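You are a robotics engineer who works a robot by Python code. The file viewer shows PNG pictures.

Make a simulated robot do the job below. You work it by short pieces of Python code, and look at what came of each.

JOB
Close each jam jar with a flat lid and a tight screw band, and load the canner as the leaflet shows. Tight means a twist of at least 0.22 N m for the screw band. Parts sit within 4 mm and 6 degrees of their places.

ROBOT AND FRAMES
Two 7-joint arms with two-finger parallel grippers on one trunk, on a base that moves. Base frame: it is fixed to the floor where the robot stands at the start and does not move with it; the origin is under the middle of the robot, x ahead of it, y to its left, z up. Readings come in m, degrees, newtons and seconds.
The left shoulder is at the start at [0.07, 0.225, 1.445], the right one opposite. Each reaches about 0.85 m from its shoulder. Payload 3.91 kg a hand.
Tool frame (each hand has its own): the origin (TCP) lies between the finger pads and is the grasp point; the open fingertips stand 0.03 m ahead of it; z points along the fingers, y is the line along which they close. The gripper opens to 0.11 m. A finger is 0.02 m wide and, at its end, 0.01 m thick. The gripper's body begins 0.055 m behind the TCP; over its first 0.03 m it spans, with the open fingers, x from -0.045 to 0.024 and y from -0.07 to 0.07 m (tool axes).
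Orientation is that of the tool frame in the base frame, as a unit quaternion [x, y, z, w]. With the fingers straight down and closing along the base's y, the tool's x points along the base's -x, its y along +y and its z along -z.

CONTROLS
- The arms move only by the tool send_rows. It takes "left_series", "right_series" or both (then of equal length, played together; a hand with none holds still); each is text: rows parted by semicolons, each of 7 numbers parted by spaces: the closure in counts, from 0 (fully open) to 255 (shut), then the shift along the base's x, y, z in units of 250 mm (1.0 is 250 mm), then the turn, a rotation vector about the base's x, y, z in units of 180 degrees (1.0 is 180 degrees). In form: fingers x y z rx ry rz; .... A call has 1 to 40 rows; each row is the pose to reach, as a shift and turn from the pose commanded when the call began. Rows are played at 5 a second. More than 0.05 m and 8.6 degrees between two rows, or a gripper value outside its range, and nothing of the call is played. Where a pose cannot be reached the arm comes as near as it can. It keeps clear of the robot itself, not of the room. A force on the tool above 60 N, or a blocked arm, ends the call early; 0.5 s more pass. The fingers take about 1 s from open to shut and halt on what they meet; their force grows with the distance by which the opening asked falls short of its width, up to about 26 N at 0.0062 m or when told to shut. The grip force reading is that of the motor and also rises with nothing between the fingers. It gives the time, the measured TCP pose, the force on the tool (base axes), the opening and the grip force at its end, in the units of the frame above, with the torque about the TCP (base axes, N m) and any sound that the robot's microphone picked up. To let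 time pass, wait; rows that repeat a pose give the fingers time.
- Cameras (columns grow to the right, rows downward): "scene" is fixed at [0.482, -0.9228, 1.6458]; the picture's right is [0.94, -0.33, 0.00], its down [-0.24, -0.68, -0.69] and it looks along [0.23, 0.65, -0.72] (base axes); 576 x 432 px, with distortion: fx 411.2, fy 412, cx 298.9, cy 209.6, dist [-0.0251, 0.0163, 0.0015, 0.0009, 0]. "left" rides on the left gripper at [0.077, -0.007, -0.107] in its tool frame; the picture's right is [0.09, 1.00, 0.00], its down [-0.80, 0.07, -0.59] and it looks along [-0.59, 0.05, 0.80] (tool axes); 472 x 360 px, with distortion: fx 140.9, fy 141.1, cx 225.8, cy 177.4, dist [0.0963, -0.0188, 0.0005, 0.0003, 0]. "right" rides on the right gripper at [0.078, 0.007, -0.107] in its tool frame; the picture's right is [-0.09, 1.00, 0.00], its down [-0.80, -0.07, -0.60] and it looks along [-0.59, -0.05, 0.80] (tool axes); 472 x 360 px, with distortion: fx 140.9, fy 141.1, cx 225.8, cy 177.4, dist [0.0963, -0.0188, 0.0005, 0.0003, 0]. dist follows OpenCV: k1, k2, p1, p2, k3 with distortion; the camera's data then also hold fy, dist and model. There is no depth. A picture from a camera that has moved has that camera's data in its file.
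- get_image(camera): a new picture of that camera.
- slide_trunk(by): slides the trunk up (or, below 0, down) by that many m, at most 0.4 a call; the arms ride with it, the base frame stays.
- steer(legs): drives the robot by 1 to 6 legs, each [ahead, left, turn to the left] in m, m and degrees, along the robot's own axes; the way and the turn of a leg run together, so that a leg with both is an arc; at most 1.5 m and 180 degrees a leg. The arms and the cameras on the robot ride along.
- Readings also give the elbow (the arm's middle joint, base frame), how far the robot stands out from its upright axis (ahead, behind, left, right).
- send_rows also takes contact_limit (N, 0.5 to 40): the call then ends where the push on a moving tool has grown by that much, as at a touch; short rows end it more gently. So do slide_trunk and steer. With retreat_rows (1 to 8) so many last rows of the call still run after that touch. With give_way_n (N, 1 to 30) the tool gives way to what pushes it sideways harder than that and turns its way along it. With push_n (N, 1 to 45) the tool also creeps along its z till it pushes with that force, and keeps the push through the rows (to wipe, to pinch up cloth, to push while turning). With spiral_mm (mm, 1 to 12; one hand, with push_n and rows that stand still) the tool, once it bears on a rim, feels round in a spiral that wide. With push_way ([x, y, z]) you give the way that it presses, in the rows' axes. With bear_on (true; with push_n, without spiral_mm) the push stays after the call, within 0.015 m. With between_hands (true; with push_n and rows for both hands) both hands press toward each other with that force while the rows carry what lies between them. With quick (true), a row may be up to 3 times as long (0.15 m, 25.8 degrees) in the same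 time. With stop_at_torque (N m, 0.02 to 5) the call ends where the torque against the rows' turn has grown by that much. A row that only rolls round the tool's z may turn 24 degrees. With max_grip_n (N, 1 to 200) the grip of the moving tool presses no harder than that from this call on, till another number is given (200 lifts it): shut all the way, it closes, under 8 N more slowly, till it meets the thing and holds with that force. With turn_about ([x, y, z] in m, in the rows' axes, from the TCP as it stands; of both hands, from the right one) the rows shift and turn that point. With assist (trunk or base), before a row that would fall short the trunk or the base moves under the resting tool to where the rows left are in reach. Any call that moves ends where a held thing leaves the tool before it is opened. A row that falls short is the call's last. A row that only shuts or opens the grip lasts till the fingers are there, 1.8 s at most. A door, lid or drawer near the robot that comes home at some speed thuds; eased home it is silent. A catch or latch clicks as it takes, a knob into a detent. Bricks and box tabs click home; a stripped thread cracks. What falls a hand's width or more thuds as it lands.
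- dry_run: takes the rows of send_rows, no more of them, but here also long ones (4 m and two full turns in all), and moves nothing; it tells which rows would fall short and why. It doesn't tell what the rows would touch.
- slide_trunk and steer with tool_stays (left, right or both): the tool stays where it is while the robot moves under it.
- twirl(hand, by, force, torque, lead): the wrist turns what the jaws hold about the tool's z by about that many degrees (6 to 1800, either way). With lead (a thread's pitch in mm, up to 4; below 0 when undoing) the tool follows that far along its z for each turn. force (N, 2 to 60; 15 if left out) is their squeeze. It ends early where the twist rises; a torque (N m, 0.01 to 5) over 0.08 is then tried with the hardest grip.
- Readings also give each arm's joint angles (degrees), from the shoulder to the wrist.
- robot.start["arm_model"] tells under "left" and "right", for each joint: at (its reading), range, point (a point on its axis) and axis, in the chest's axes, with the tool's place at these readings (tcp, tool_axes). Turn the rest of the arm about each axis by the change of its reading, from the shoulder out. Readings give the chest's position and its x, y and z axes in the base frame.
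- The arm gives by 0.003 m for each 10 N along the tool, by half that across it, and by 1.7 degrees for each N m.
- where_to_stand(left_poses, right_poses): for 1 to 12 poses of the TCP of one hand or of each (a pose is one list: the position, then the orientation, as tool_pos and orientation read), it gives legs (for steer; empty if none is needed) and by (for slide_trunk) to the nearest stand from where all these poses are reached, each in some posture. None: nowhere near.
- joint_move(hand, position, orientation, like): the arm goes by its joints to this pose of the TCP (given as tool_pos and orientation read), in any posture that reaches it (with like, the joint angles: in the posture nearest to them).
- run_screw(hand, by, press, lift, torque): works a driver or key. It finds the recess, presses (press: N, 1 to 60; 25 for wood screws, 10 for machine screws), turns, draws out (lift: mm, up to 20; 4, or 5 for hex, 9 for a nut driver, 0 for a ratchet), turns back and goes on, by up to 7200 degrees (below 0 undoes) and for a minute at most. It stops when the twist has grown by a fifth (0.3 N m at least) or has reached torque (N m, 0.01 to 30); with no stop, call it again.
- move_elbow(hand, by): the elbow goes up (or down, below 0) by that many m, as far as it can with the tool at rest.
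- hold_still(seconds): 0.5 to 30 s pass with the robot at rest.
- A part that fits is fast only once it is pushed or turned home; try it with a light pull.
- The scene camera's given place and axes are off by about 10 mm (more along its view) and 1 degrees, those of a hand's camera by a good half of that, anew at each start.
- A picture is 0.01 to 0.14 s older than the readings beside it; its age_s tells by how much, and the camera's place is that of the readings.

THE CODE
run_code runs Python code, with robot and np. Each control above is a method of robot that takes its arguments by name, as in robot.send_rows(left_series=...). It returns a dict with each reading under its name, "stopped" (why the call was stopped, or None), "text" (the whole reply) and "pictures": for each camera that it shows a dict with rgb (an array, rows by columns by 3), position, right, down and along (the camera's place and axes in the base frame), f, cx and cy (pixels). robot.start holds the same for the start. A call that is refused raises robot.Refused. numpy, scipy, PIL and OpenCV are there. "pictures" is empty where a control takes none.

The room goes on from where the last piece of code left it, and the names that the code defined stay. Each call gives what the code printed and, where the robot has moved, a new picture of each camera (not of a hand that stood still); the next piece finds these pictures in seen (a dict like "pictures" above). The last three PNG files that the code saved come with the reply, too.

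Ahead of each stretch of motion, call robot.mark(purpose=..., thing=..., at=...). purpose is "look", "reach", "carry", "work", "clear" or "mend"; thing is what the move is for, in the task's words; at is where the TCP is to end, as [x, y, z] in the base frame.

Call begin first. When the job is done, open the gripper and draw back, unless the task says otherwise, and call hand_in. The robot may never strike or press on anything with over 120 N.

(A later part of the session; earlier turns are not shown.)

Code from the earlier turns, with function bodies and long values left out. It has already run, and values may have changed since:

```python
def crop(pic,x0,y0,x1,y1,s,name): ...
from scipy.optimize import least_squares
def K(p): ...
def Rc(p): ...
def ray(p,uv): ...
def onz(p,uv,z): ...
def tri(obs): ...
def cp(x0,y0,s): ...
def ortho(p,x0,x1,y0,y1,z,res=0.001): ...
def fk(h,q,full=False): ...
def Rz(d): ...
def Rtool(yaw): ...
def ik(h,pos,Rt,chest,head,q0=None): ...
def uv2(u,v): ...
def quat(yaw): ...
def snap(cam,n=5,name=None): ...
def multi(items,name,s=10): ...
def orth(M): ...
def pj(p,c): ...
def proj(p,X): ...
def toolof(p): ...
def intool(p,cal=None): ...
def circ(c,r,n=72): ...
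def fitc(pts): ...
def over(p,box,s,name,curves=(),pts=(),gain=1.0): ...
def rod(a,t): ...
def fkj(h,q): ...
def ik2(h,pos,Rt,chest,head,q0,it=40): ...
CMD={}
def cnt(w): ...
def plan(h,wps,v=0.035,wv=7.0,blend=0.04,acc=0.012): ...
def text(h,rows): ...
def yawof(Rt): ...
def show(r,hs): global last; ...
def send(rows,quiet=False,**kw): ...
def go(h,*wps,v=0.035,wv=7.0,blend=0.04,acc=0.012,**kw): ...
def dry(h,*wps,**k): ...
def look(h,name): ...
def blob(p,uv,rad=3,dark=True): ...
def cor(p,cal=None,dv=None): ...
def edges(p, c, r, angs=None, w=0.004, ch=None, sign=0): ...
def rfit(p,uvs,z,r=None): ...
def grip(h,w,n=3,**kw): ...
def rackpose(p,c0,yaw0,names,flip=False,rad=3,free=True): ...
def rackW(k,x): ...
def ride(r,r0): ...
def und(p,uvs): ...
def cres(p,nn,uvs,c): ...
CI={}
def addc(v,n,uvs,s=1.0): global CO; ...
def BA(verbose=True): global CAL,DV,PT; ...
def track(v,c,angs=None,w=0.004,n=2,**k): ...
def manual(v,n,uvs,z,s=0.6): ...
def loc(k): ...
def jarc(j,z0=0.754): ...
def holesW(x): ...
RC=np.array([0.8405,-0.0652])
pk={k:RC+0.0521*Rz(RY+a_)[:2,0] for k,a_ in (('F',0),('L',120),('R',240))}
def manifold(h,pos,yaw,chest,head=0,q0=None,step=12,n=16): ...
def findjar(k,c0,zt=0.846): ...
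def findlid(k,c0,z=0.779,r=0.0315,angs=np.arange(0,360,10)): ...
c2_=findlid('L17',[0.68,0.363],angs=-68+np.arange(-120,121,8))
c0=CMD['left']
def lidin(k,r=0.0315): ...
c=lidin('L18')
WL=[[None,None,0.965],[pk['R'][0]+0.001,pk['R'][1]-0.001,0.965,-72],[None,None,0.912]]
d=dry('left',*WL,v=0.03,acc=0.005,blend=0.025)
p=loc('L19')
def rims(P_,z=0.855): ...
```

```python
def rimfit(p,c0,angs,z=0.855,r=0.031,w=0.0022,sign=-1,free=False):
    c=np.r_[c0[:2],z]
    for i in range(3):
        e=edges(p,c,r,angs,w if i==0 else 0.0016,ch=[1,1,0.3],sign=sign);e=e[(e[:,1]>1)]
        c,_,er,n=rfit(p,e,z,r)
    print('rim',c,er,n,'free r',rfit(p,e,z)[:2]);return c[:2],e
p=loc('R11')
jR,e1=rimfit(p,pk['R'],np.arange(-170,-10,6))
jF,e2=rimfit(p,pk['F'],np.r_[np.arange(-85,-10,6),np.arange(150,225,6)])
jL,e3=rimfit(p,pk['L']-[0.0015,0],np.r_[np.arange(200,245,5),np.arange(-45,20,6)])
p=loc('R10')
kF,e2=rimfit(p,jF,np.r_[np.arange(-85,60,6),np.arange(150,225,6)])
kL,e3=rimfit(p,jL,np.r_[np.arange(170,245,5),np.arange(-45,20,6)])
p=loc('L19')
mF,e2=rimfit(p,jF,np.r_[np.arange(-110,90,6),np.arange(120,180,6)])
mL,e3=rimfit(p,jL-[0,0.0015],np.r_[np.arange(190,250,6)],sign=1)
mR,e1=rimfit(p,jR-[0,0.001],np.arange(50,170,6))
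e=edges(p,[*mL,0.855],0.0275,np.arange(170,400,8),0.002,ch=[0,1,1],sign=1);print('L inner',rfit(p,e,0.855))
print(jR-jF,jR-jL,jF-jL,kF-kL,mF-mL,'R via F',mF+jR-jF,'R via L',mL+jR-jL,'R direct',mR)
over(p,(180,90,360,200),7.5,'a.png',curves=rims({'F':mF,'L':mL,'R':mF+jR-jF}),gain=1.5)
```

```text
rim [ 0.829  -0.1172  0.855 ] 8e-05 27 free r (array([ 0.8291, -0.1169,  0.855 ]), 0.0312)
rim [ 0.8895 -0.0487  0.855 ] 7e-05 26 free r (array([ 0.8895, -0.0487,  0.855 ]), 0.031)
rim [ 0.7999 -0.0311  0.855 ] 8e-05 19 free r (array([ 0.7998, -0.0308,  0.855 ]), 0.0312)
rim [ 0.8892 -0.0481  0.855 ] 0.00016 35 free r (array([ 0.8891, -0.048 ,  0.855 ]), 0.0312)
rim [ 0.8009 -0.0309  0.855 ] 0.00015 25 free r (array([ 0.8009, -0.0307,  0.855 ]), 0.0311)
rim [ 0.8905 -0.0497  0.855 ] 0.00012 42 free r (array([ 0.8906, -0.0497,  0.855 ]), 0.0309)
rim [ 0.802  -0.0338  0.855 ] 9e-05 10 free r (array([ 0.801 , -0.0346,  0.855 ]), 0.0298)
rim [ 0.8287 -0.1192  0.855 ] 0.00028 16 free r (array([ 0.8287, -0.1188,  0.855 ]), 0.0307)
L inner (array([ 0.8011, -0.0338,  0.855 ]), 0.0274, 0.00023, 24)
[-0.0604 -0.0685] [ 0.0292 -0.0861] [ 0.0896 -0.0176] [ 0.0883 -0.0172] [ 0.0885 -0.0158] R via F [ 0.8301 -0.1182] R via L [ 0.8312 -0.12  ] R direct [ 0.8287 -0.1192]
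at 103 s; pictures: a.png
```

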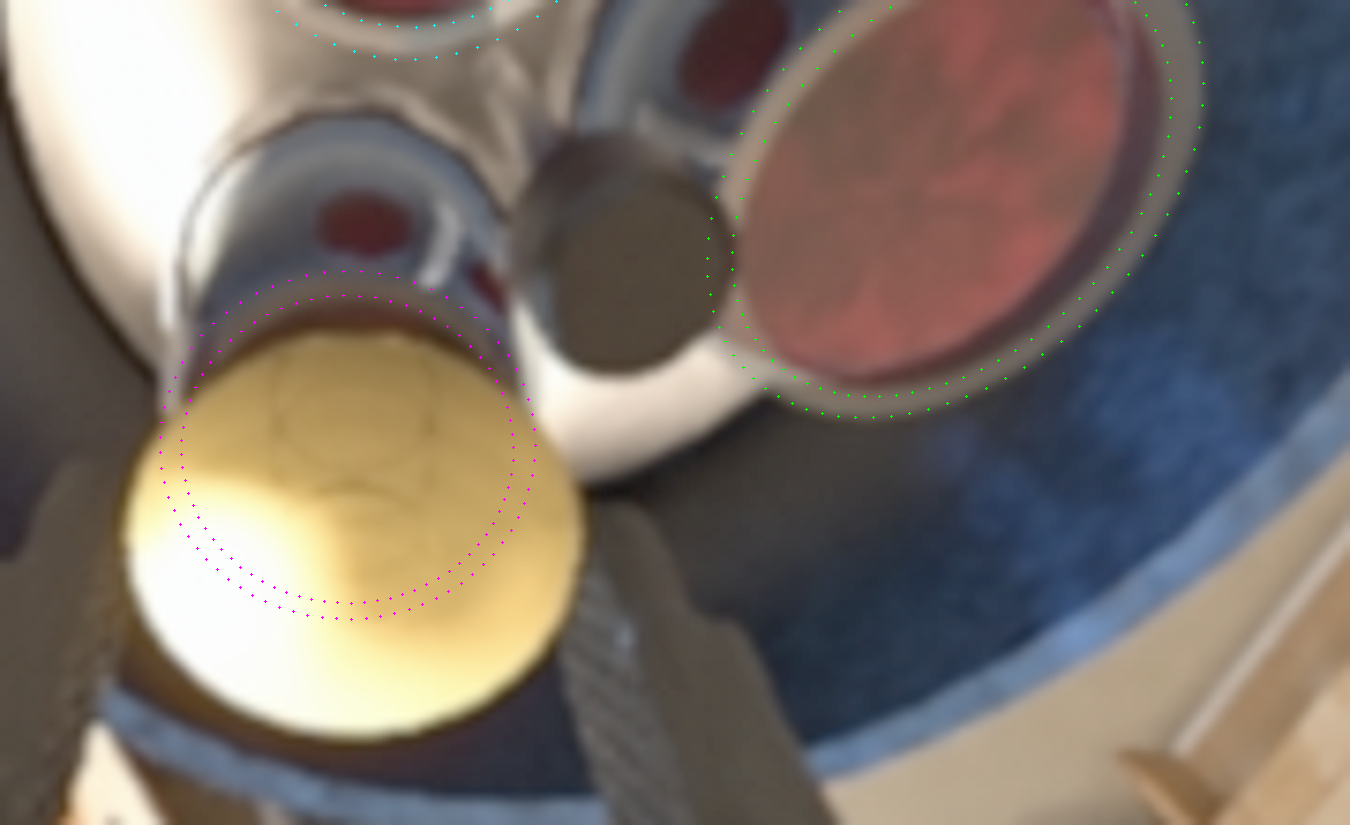

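```python
r=go('left',[0.8298,-0.1199,0.902],[None,None,0.891],v=0.008,acc=0.004,blend=0.004)
look('left','L20');p=loc('L20')
mF,e2=rimfit(p,mF,np.r_[np.arange(-100,90,6),np.arange(120,160,6)])
e=edges(p,[*mL,0.855],0.0275,np.arange(190,380,8),0.002,ch=[0,1,1],sign=1);print('L inner',rfit(p,e,0.855))
over(p,(150,70,360,215),6.5,'a.png',curves=rims({'F':mF,'R':[0.8295,-0.119]}),gain=1.5)
```

```text
t 104.2 stopped: None {"left joints allow a turn about the tool's z of": [280.0, -140.0]}
  left pos [0.8291, -0.1194, 0.8918] cmd [ 0.8298 -0.1199  0.891 ] yaw -71.4/-72.0 tilt [ 0.1 -0.1] F [-0.2, -0.8, 0.1] M [0.01, 0.02, 0.01] w 0.0616 g 25.5 q [67.6, -3.6, -109.4, 63.5, -63.9, -12.5, 86.8] el [0.7515, 0.1294, 1.2835] chest [0.4118, -0.0593, 1.4023]
L20 tool by cam [ 0.829  -0.1183  0.8914] yaw -71.60 tilt [ 0.07 -0.19]
rim [ 0.8908 -0.0503  0.855 ] 0.00015 39 free r (array([ 0.8911, -0.0503,  0.855 ]), 0.0308)
L inner (array([ 0.8028, -0.0356,  0.855 ]), 0.0259, 0.0005, 24)
at 104 s; pictures: scene, left, a.png
```

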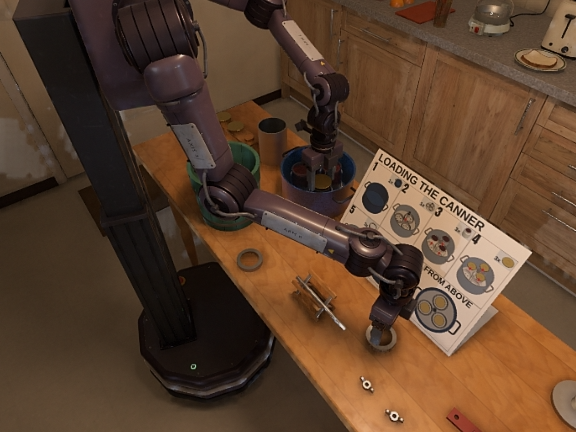

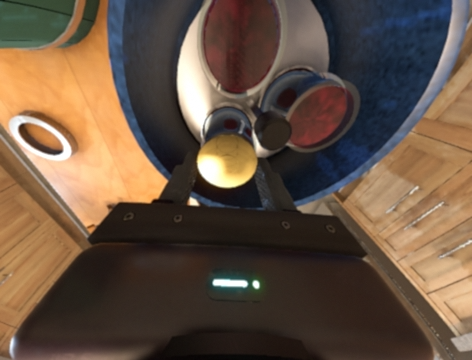

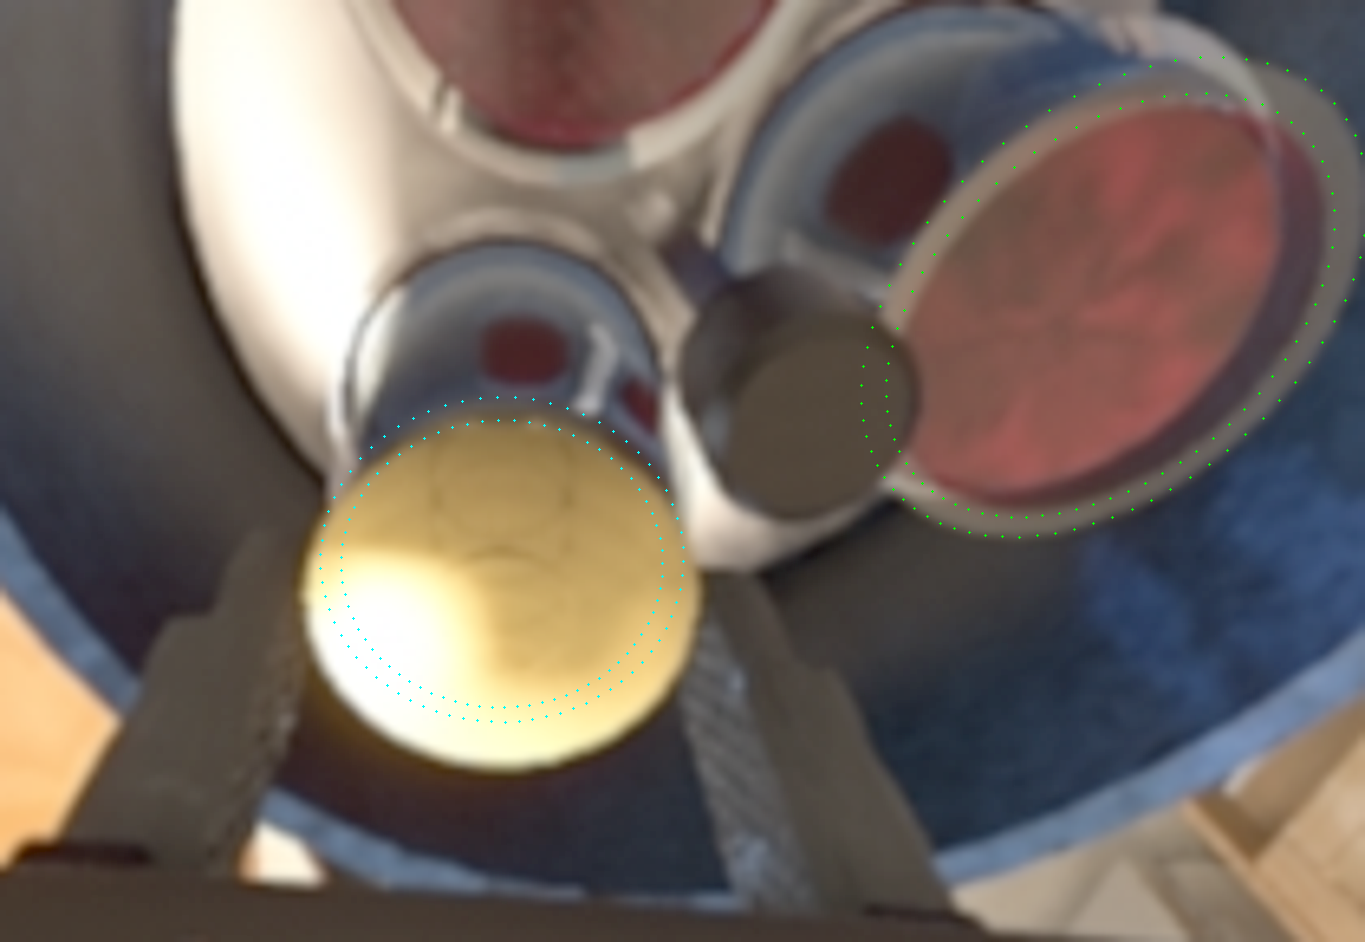

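```python
r=go('left',[None,None,0.877],v=0.0015,acc=0.0015,contact_limit=3)
look('left','L21');p=loc('L21');c=lidin('L21')
def rimfree(p,c0,angs,z=0.855,r=0.031):
    c,e=rimfit(p,c0,angs,z);nn=und(p,e);s=least_squares(lambda x:cres(p,nn,e,np.r_[x,r]),np.r_[c,z],x_scale=0.001,loss='cauchy',f_scale=0.3);print('  free z',s.x);return s.x
rimfree(p,mF,np.r_[np.arange(-100,90,6),np.arange(120,160,6)]);print(p['position'])
snap('scene',name='S11');over(cor('S11'),(295,150,350,200),20,'c.png',gain=1.5)
```

```text
t 106.0 stopped: stopped in row 6 (left hand): the force on the tool changed by as much as was asked; the commanded pose now lies on the row's line, as far along as the tool got {"left joints allow a turn about the tool's z of": [280.0, -150.0], 'stopped in row 6 (left hand)': "the force on the tool changed by as much as was asked; the commanded pose now lies on the row's line, as far along as the tool got"}
  left pos [0.8283, -0.1208, 0.8859] cmd [ 0.8298 -0.1199  0.8859] yaw -71.4/-72.0 tilt [ 0.1 -0.1] F [0.5, -0.8, -0.3] M [0.0, 0.03, 0.01] w 0.0616 g 25.8 q [67.1, -4.0, -109.7, 62.5, -63.4, -12.5, 86.2] el [0.7487, 0.1254, 1.28] chest [0.4119, -0.0593, 1.4022]
L21 tool by cam [ 0.8297 -0.1179  0.8863] yaw -71.54 tilt [ 0.08 -0.12]
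lid in tool [0.0011 0.0002 0.0239 0.0315] 0.0986117495034379 at z .025: (array([0.0004, 0.0003, 0.025 ]), 0.0318, 0.00014, 34)
rim [ 0.8902 -0.0501  0.855 ] 0.00023 39 free r (array([ 0.8905, -0.0501,  0.855 ]), 0.0307)
  free z [ 0.8915 -0.0501  0.8536]
[ 0.7978 -0.049   0.9898]
at 106 s; pictures: scene, left, c.png
```

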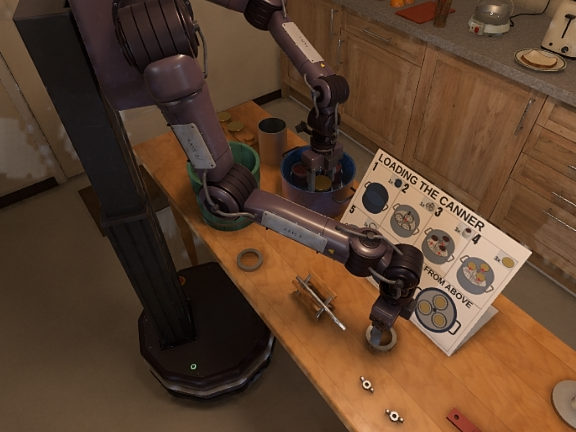

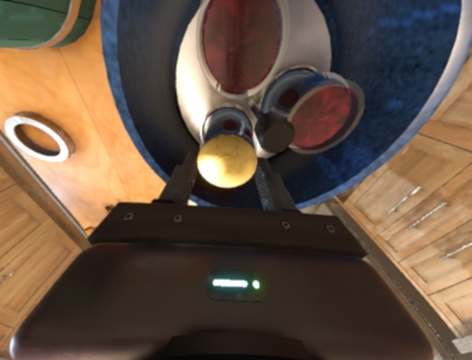

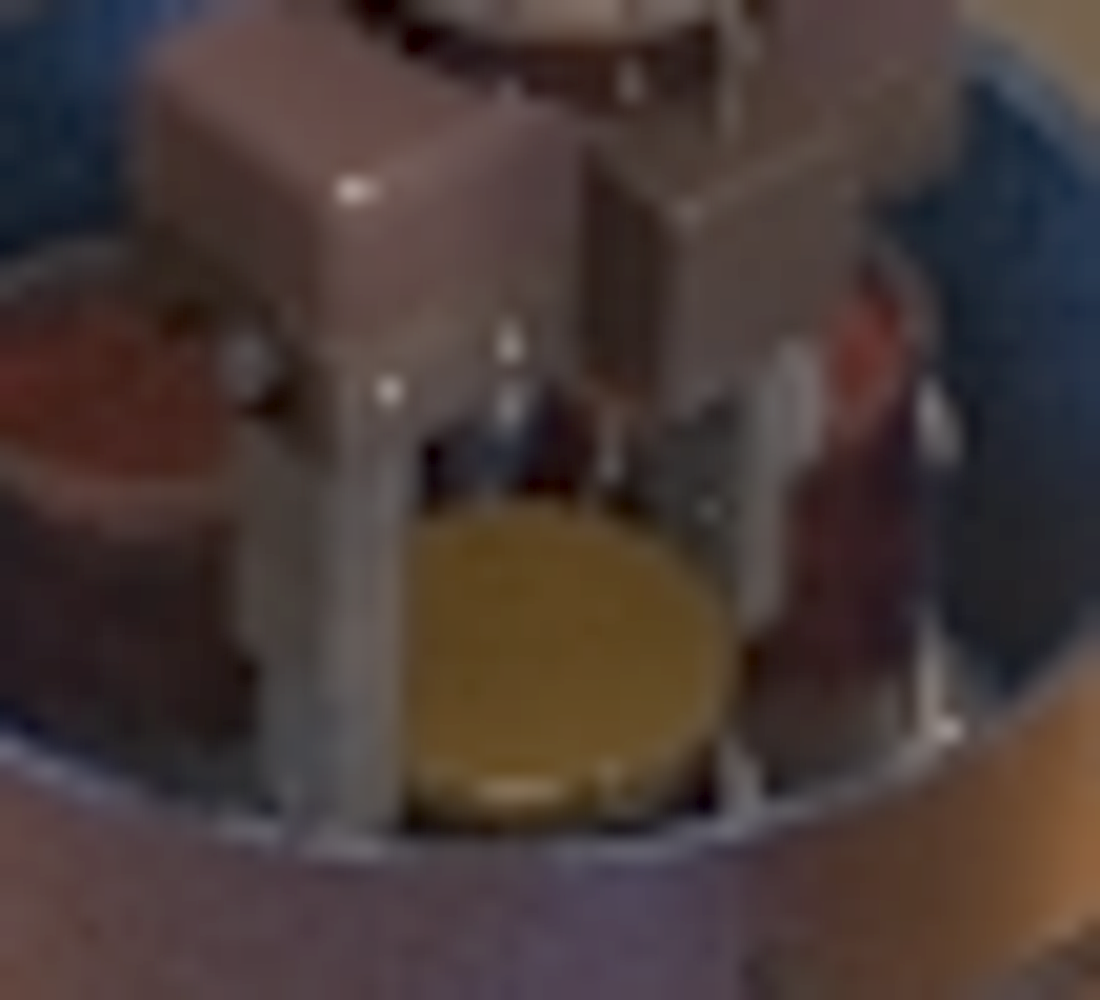

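```python
robot.mark(purpose='clear',thing='flat lid (first)',at=[0.83,-0.119,0.96])
grip('left',0.073,1);look('left','L22');p=loc('L22');c=lidin('L22')
cl=findlid('L22',[0.8295,-0.119],z=0.858)
over(p,(150,70,360,215),6.5,'a.png',curves=rims({'F':mF,'R':[0.8295,-0.119]})+[circ(cl[:3],cl[3])],gain=1.3)
snap('scene',name='S12');over(cor('S12'),(295,150,350,200),20,'c.png',gain=1.5)
```

```text
t 106.7 stopped: None {'left_mean force': [-0.3, -0.13, -0.01], 'right_mean force': [-0.07, 0.08, -0.31], "left joints allow a turn about the tool's z of": [280.0, -150.0]}
  left pos [0.8268, -0.1199, 0.887] cmd [ 0.8298 -0.1199  0.8859] yaw -71.4/-72.0 tilt [-0.1 -0.1] F [0.3, -0.5, 0.8] M [-0.04, 0.01, -0.02] w 0.0729 g 0.0 q [67.0, -4.1, -109.7, 62.5, -63.5, -12.5, 86.3] el [0.7487, 0.1254, 1.28] chest [0.4119, -0.0593, 1.4023]
L22 tool by cam [ 0.8279 -0.1194  0.8871] yaw -71.62 tilt [ 0.05 -0.07]
lid in tool [0.0008 0.0041 0.0314 0.0315] 0.20280405171613147 at z .025: (array([0.0043, 0.0034, 0.025 ]), 0.03, 0.00022, 25)
track  [ 0.8326 -0.1165  0.858   0.0309] 0.00013 26
at 107 s; pictures: scene, left, a.png, c.png
```

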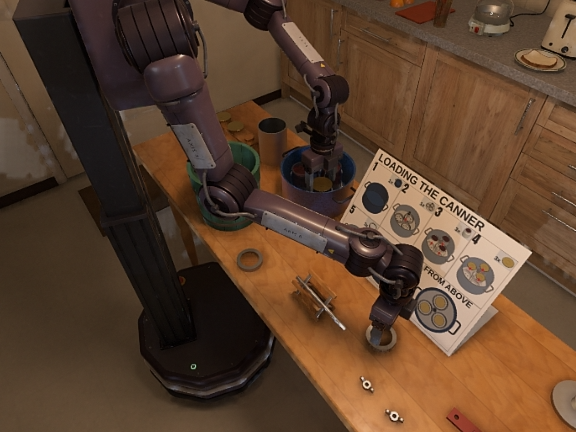

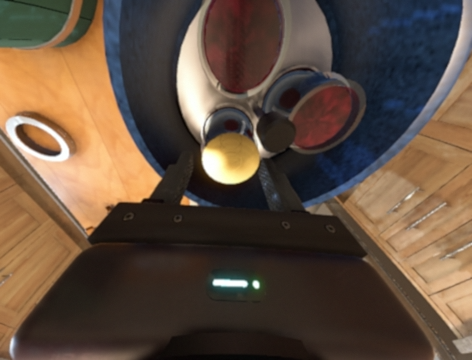

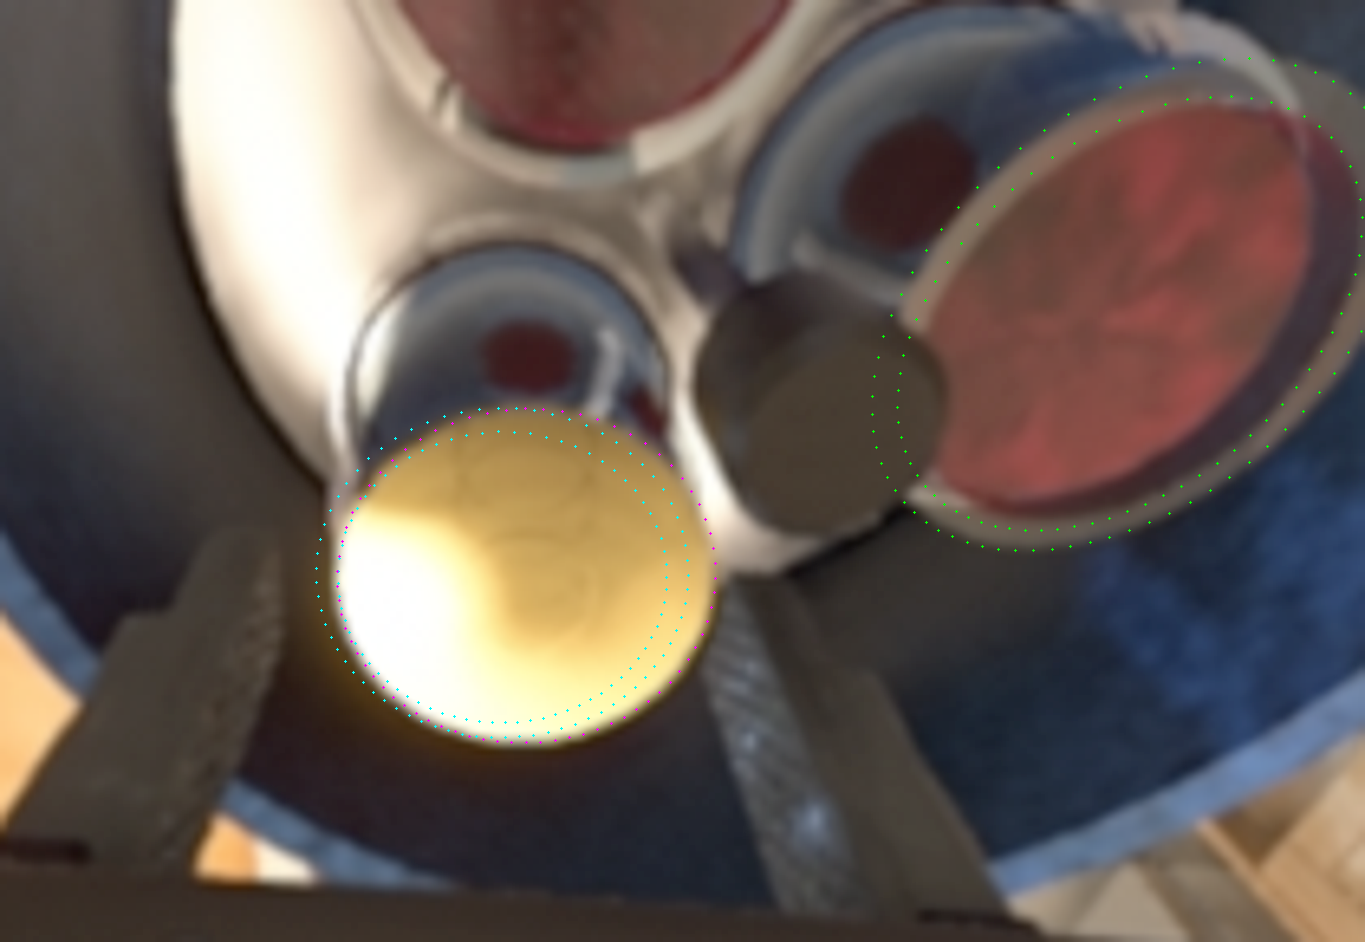

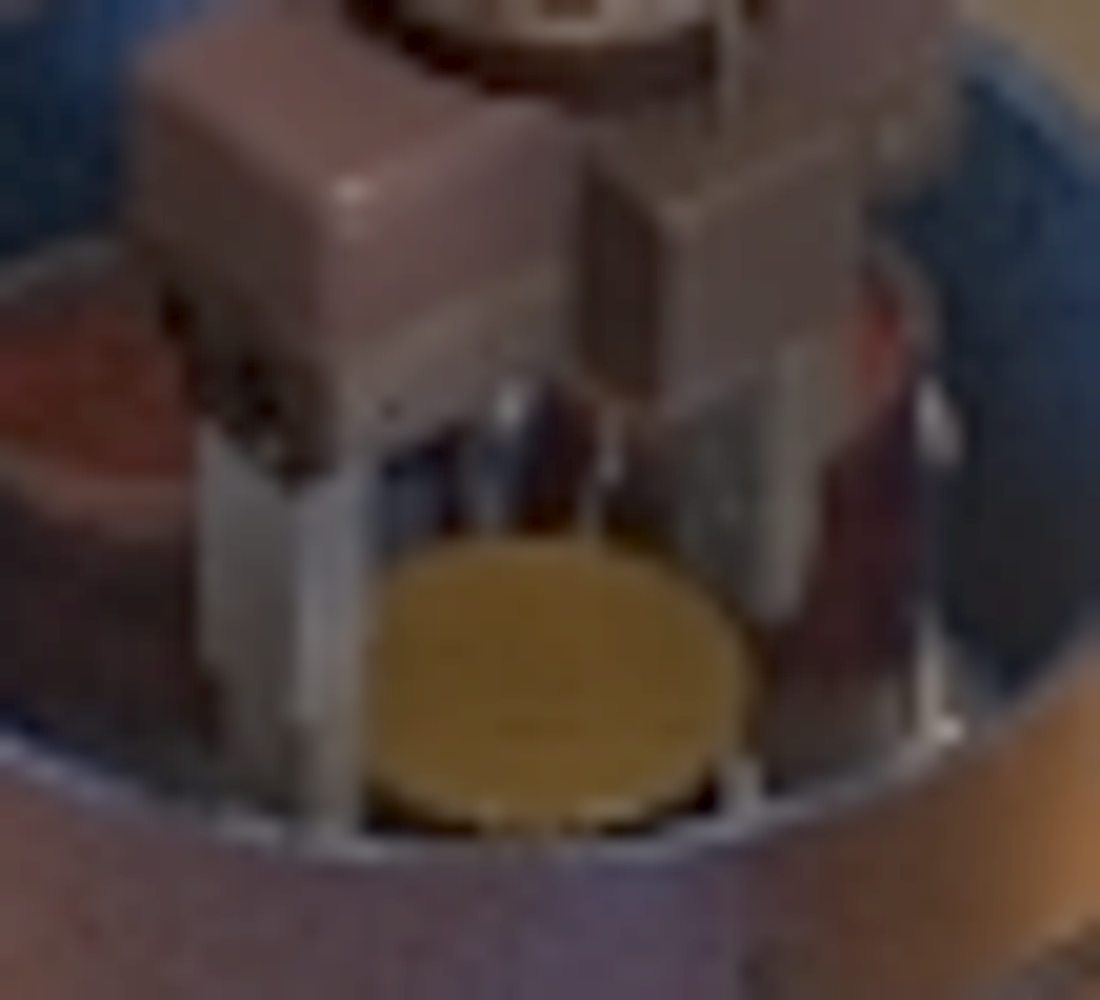

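```python
robot.mark(purpose='mend',thing='flat lid (first)',at=[0.83,-0.119,0.877])
c0=CMD['left'];P0=c0['p'].copy()
rows=[np.r_[P0+[0.0004,0,dz],c0['yaw'],0.0765] for dz in (0,0,-0.003,-0.007,-0.009)]
send({'left':np.array(rows)})
grip('left',0.0,1,max_grip_n=6)
look('left','L23');c=lidin('L23');p=loc('L23');mF_=rimfree(p,mF,np.r_[np.arange(-100,90,6),np.arange(120,160,6)])
over(p,(150,70,360,215),6.5,'a.png',gain=1.3)
```

```text
t 108.0 stopped: None {"left joints allow a turn about the tool's z of": [280.0, -170.0]}
  left pos [0.8288, -0.1201, 0.8779] cmd [ 0.8302 -0.1199  0.8769] yaw -71.4/-72.0 tilt [-0.2 -0. ] F [0.7, 0.1, -0.3] M [0.0, -0.03, 0.06] w 0.0765 g 0.1 q [66.0, -4.7, -110.3, 60.5, -62.6, -12.3, 85.2] el [0.7446, 0.1254, 1.2736] chest [0.4119, -0.0595, 1.4023]
t 109.6 stopped: None {'left_mean force': [-0.18, 0.2, 0.43], 'right_mean force': [-0.28, 0.08, 0.02], "left joints allow a turn about the tool's z of": [280.0, -170.0]}
  left pos [0.8294, -0.1193, 0.8772] cmd [ 0.8302 -0.1199  0.8769] yaw -71.4/-72.0 tilt [-0.5 -0.2] F [-0.8, -0.1, 0.5] M [-0.01, 0.0, -0.03] w 0.0624 g 6.7 q [66.0, -4.6, -110.0, 60.3, -62.7, -11.9, 84.8] el [0.7461, 0.123, 1.2745] chest [0.4119, -0.0592, 1.4023]
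L23 tool by cam [ 0.8288 -0.118   0.8775] yaw -71.54 tilt [-0.52 -0.22]
lid in tool [-0.0003 -0.0001  0.0222  0.0315] 0.13378899966740915 at z .025: (array([-0.0017,  0.0001,  0.025 ]), 0.0325, 0.00019, 34)
rim [ 0.89   -0.0508  0.855 ] 0.00023 39 free r (array([ 0.8905, -0.0508,  0.855 ]), 0.0306)
  free z [ 0.8916 -0.0509  0.8534]
at 110 s; pictures: scene, left, a.png
```

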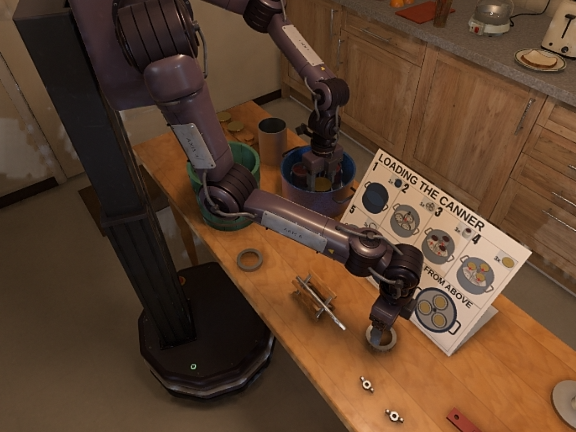

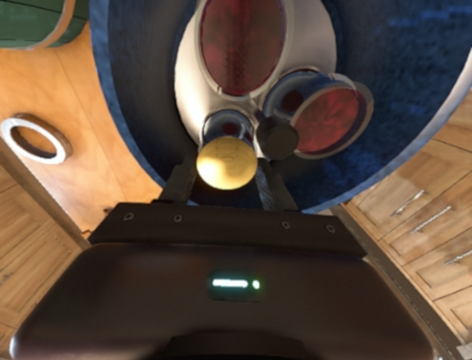

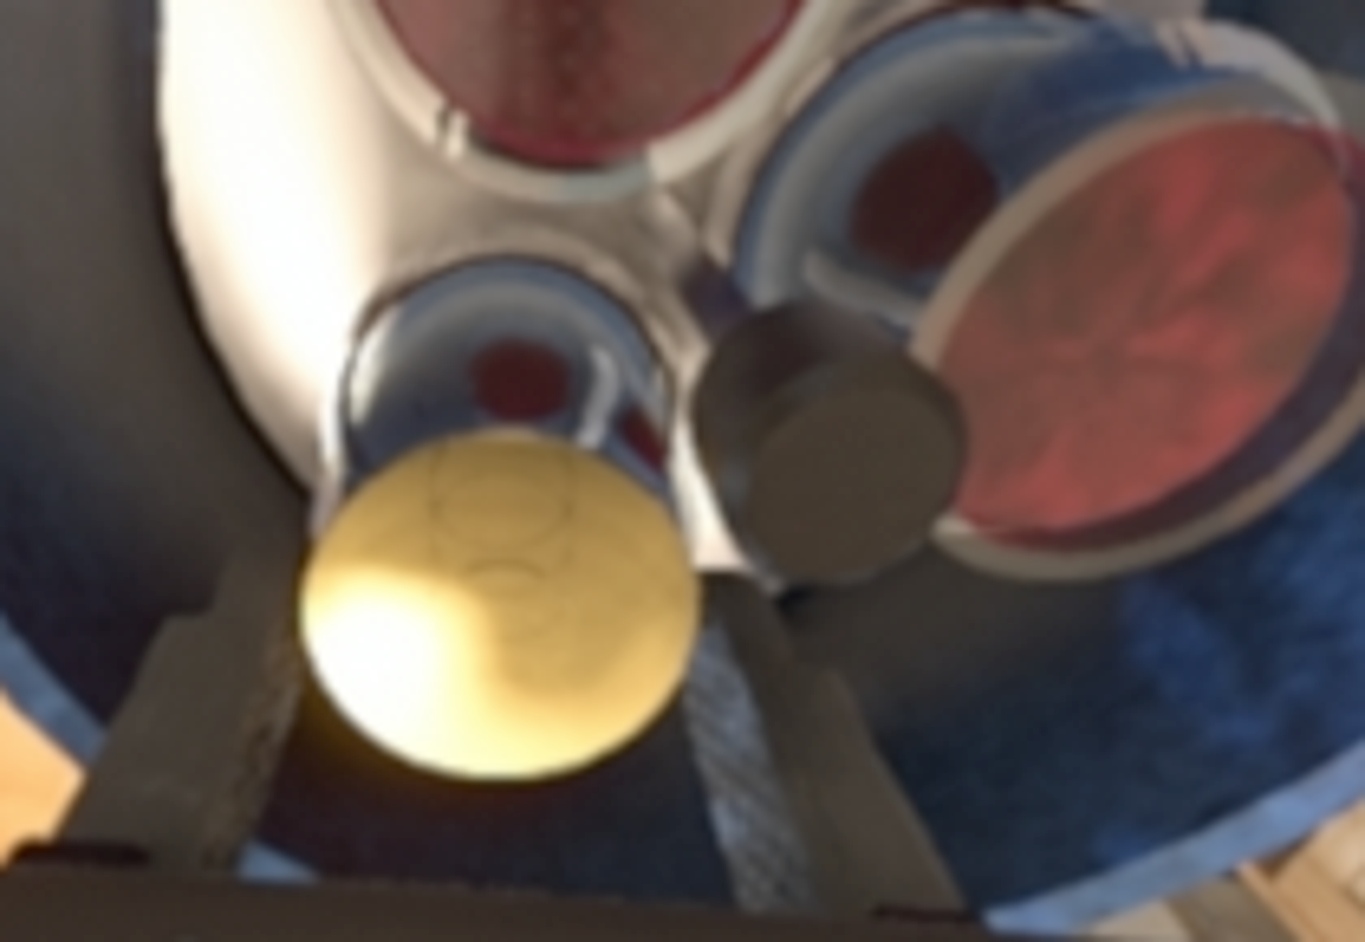

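```python
robot.mark(purpose='clear',thing='flat lid (first)',at=[0.83,-0.119,0.96])
grip('left',0.075,1);look('left','L24');c=lidin('L24')
if abs(c[1])<0.0012:
    l=CI['lid2'];robot.mark(purpose='reach',thing='flat lid (second)',at=[l[0],l[1],0.808])
    W=[[None,None,0.965],[0.735,0.20,0.965,-50],[l[0]+0.0015,l[1]-0.001,0.93,-42],[None,None,0.84]]
    assert 'every row' in dry('left',*W,blend=0.025)['text']
    r=go('left',*W,blend=0.025);look('left','L25');snap('scene',name='S13')
    c=findlid('L25',l[:2]+[0.0015,-0.001]);over(loc('L25'),(130,0,340,200),6,'a.png',curves=[circ(c[:3],c[3])])
    over(cor('S13'),(275,135,365,215),13,'c.png',curves=[circ([*j,0.855],0.031) for j in (jR,jF,jL)],gain=1.5)
```

```text
t 110.4 stopped: None {'left_mean force': [0.23, -0.06, 0.37], 'right_mean force': [-0.06, 0.24, 0.27], "left joints allow a turn about the tool's z of": [280.0, -170.0]}
  left pos [0.8277, -0.1189, 0.8776] cmd [ 0.8302 -0.1199  0.8769] yaw -71.4/-72.0 tilt [-0.  -0.4] F [0.0, 0.3, 0.0] M [-0.02, -0.02, 0.02] w 0.0751 g 0.1 q [65.9, -4.4, -110.2, 60.8, -62.3, -12.5, 85.1] el [0.7477, 0.1268, 1.2767] chest [0.4118, -0.0594, 1.4023]
L24 tool by cam [ 0.8273 -0.1189  0.877 ] yaw -71.61 tilt [-0.   -0.33]
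lid in tool [-0.0009  0.0006  0.0223  0.0315] 0.1483732605818066 at z .025: (array([-0.0025,  0.0008,  0.025 ]), 0.0322, 0.00021, 32)
22 every row is in reach
t 115.8 stopped: None {"left joints allow a turn about the tool's z of": [240.0, -110.0]}
  left pos [0.6792, 0.3641, 0.8412] cmd [0.679  0.3648 0.84  ] yaw -41.7/-42.0 tilt [0.  0.1] F [-0.4, -0.5, 0.4] M [0.01, 0.0, 0.02] w 0.0751 g 0.0 q [59.8, 75.8, -120.7, 97.1, -30.5, -13.4, 64.5] el [0.5539, 0.4598, 1.3455] chest [0.4113, -0.0546, 1.4021]
L25 tool by cam [0.6784 0.3658 0.8408] yaw -41.70 tilt [-0.07  0.05]
track  [0.6797 0.3648 0.779  0.0317] 0.00016 35
at 116 s; pictures: scene, left, a.png, c.png
```

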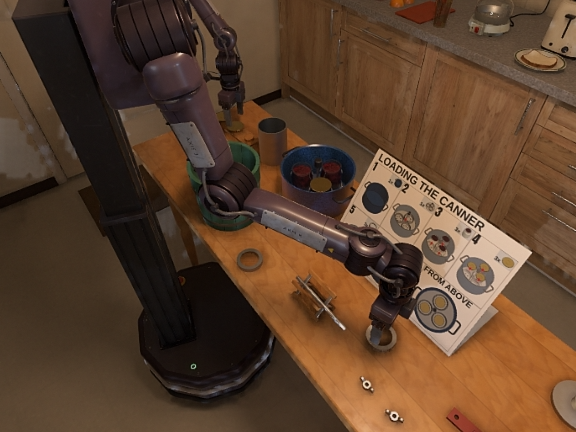

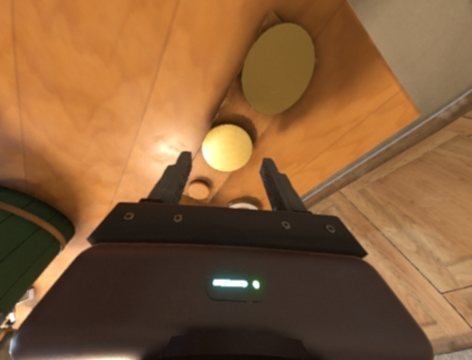

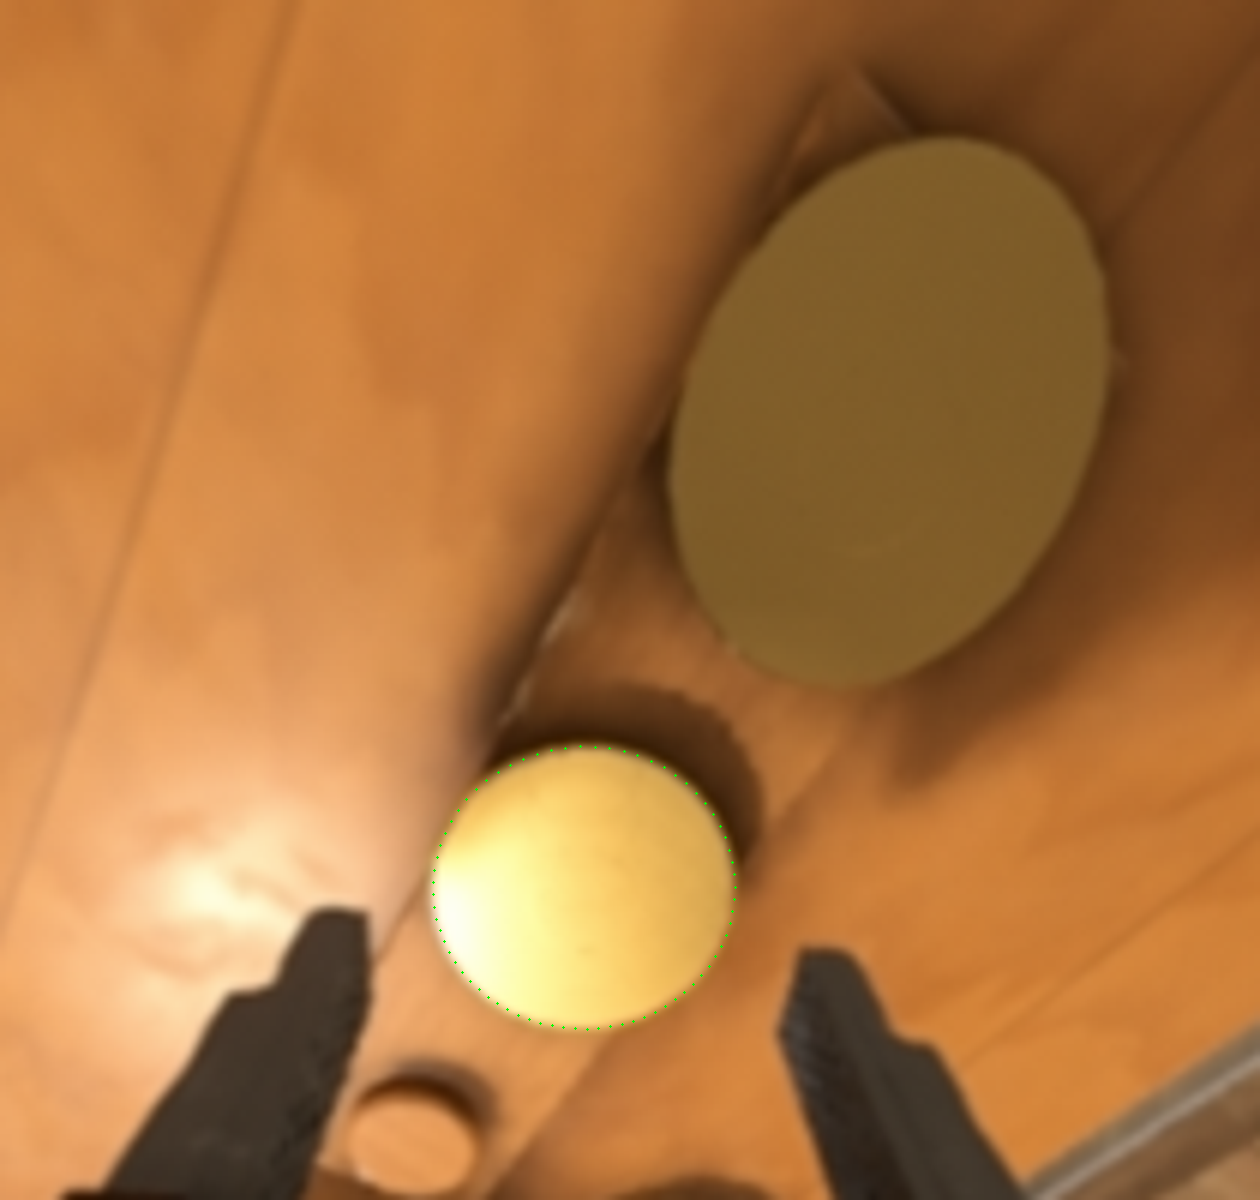

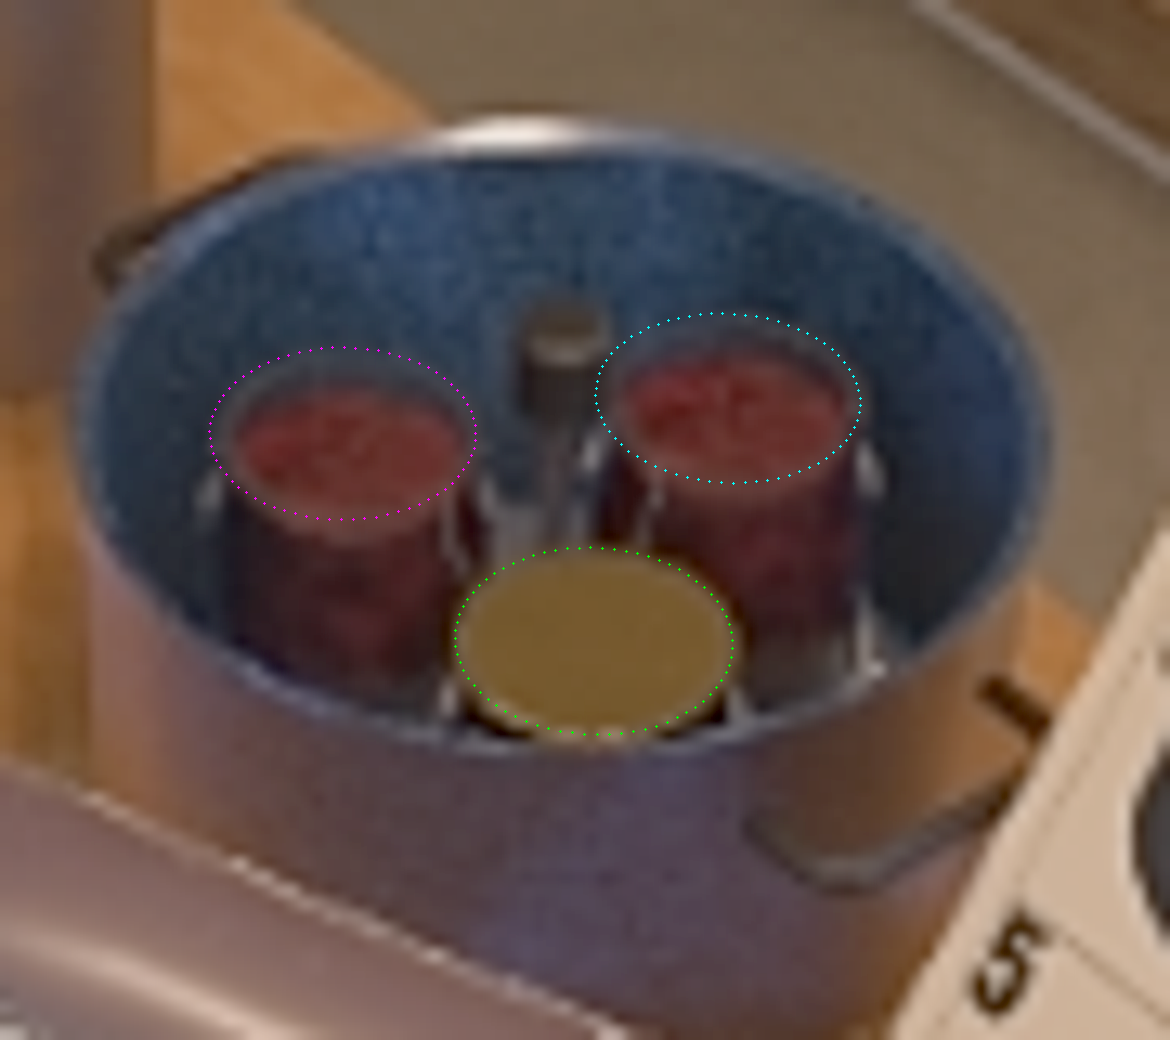

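```python
r=go('left',[c[0]-0.0003,c[1]+0.0003,0.825],[None,None,0.8077],v=0.012,acc=0.005,blend=0.008)
look('left','L26');c=lidin('L26')
if 0.026<c[2]<0.0284 and np.abs(c[:2]).max()<0.002:
    grip('left',0.0,1,max_grip_n=8);look('left','L27');c=lidin('L27')
    over(intool('L27'),(150,80,300,215),8,'a.png',curves=[circ(c[:3],c[3])])
```

```text
t 117.2 stopped: None {"left joints allow a turn about the tool's z of": [240.0, -110.0]}
  left pos [0.677, 0.3641, 0.8097] cmd [0.6794 0.3651 0.8077] yaw -41.6/-42.0 tilt [-0.1  0. ] F [0.3, 1.0, -0.5] M [0.03, 0.01, 0.03] w 0.0751 g 0.0 q [55.5, 70.5, -121.0, 91.0, -26.2, -11.9, 65.3] el [0.5692, 0.449, 1.3298] chest [0.4114, -0.0547, 1.4021]
L26 tool by cam [0.6787 0.3653 0.8087] yaw -41.64 tilt [-0.22  0.18]
lid in tool [-0.0005  0.0005  0.0289  0.0315] 0.16071617882569295 at z .025: (array([0.0018, 0.0002, 0.025 ]), 0.0306, 0.00019, 34)
at 117 s; pictures: scene, left
```

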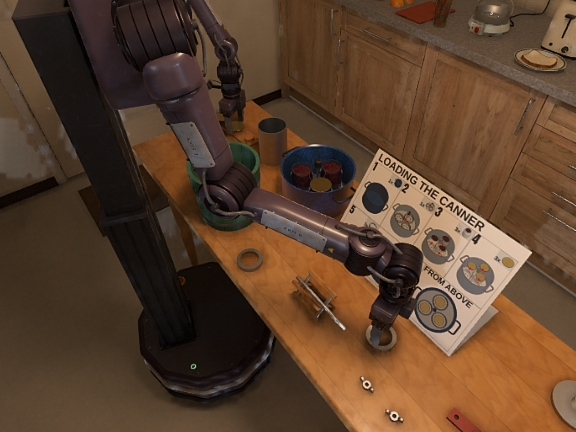

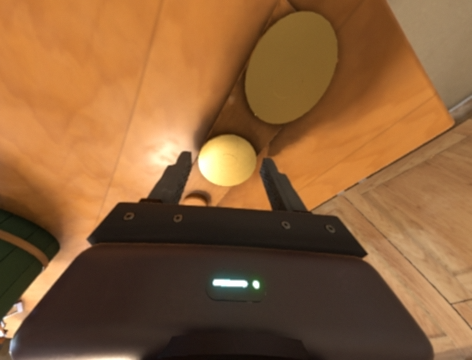

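```python
c0=CMD['left'];r=send({'left':np.array([np.r_[c0['p']+[0.0003,0.0,-0.0012],c0['yaw'],0.0]]*7)},max_grip_n=8)
look('left','L27');c=lidin('L27')
over(intool('L27'),(150,80,300,215),8,'a.png',curves=[circ(c[:3],c[3])])
```

```text
t 118.7 stopped: None {'left_mean force': [-0.06, 0.17, 0.54], 'right_mean force': [0.04, -0.05, -0.2], "left joints allow a turn about the tool's z of": [240.0, -110.0]}
  left pos [0.6776, 0.3641, 0.8075] cmd [0.6797 0.3651 0.8065] yaw -41.6/-42.0 tilt [0. 0.] F [-0.4, -0.1, 1.6] M [0.01, 0.01, 0.02] w 0.0617 g 7.7 q [55.3, 70.4, -120.9, 90.6, -25.8, -11.5, 65.2] el [0.5694, 0.4459, 1.3271] chest [0.4113, -0.0549, 1.4021]
L27 tool by cam [0.6784 0.3645 0.8085] yaw -41.59 tilt [ 0.05 -0.06]
lid in tool [0.0003 0.     0.0277 0.0315] 0.0822043646401271 at z .025: (array([ 0.0018, -0.0001,  0.025 ]), 0.0309, 0.0001, 34)
at 119 s; pictures: scene, left, a.png
```

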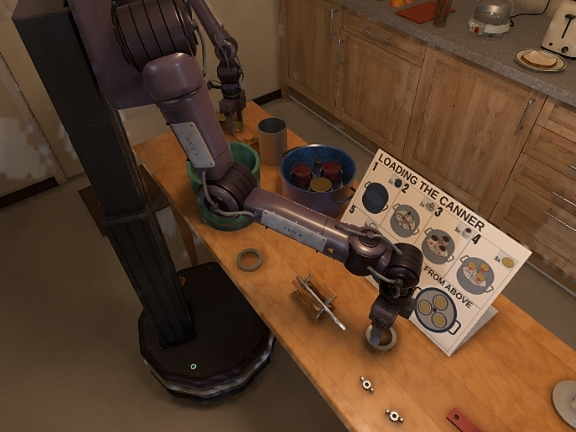

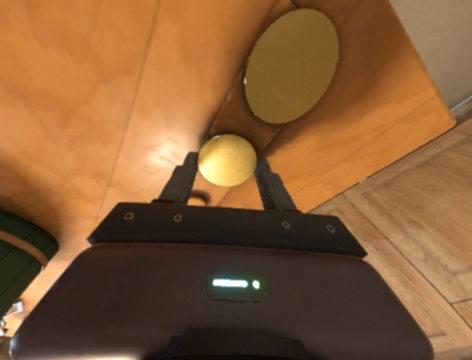

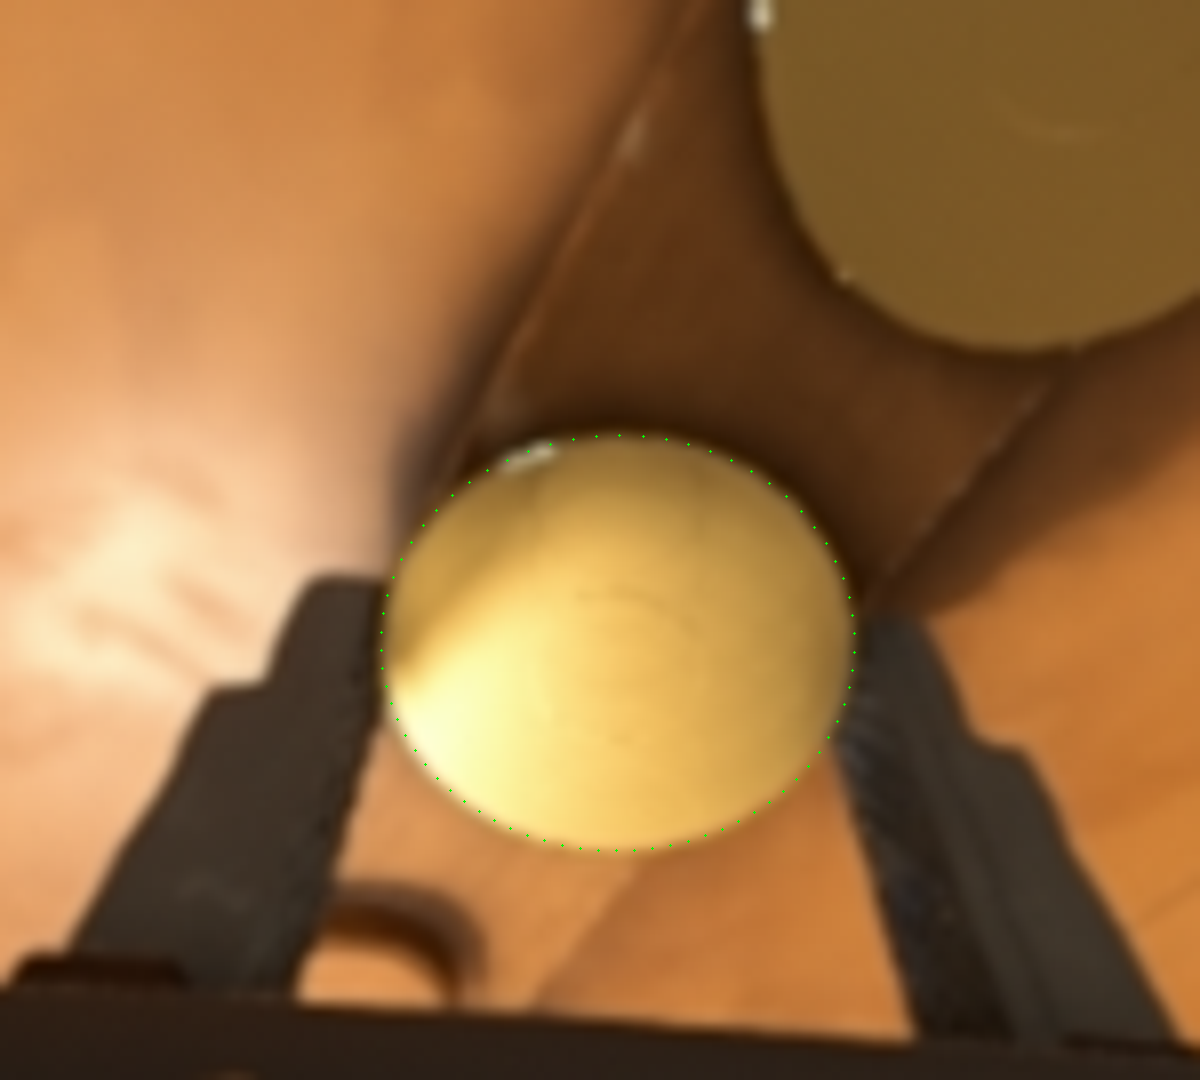

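```python
WL=[[None,None,0.965],[0.8018,-0.033,0.965],[None,None,0.918]]
assert 'every row is in reach' in dry('left',*WL,v=0.03,acc=0.004,blend=0.025)['text']
robot.mark(purpose='carry',thing='flat lid (second)',at=[0.801,-0.031,0.884])
r=go('left',*WL,v=0.03,acc=0.004,blend=0.025)
look('left','L28');p=loc('L28');lid_t=lidin('L28')
over(p,(130,70,330,215),6.5,'a.png',curves=rims({'L':[0.8013,-0.0335],'F':mF,'R':[0.8298,-0.1195]}),gain=1.4)
```

```text
28 every row is in reach
t 125.3 stopped: None {"left joints allow a turn about the tool's z of": [310.0, -60.0]}
  left pos [0.8003, -0.0341, 0.9191] cmd [ 0.8018 -0.033   0.918 ] yaw -41.6/-42.0 tilt [0. 0.] F [-0.3, -0.1, -1.1] M [-0.01, 0.01, 0.04] w 0.0616 g 7.0 q [68.1, 16.0, -104.6, 87.6, -68.1, -20.3, 119.0] el [0.7512, 0.2354, 1.284] chest [0.4134, -0.0563, 1.4017]
L28 tool by cam [ 0.7991 -0.0321  0.9196] yaw -41.58 tilt [ 0.05 -0.1 ]
lid in tool [ 0.0004 -0.      0.0272  0.0315] 0.1632844741561897 at z .025: (array([ 0.0016, -0.0001,  0.025 ]), 0.031, 0.00022, 33)
at 125 s; pictures: scene, left, a.png
```

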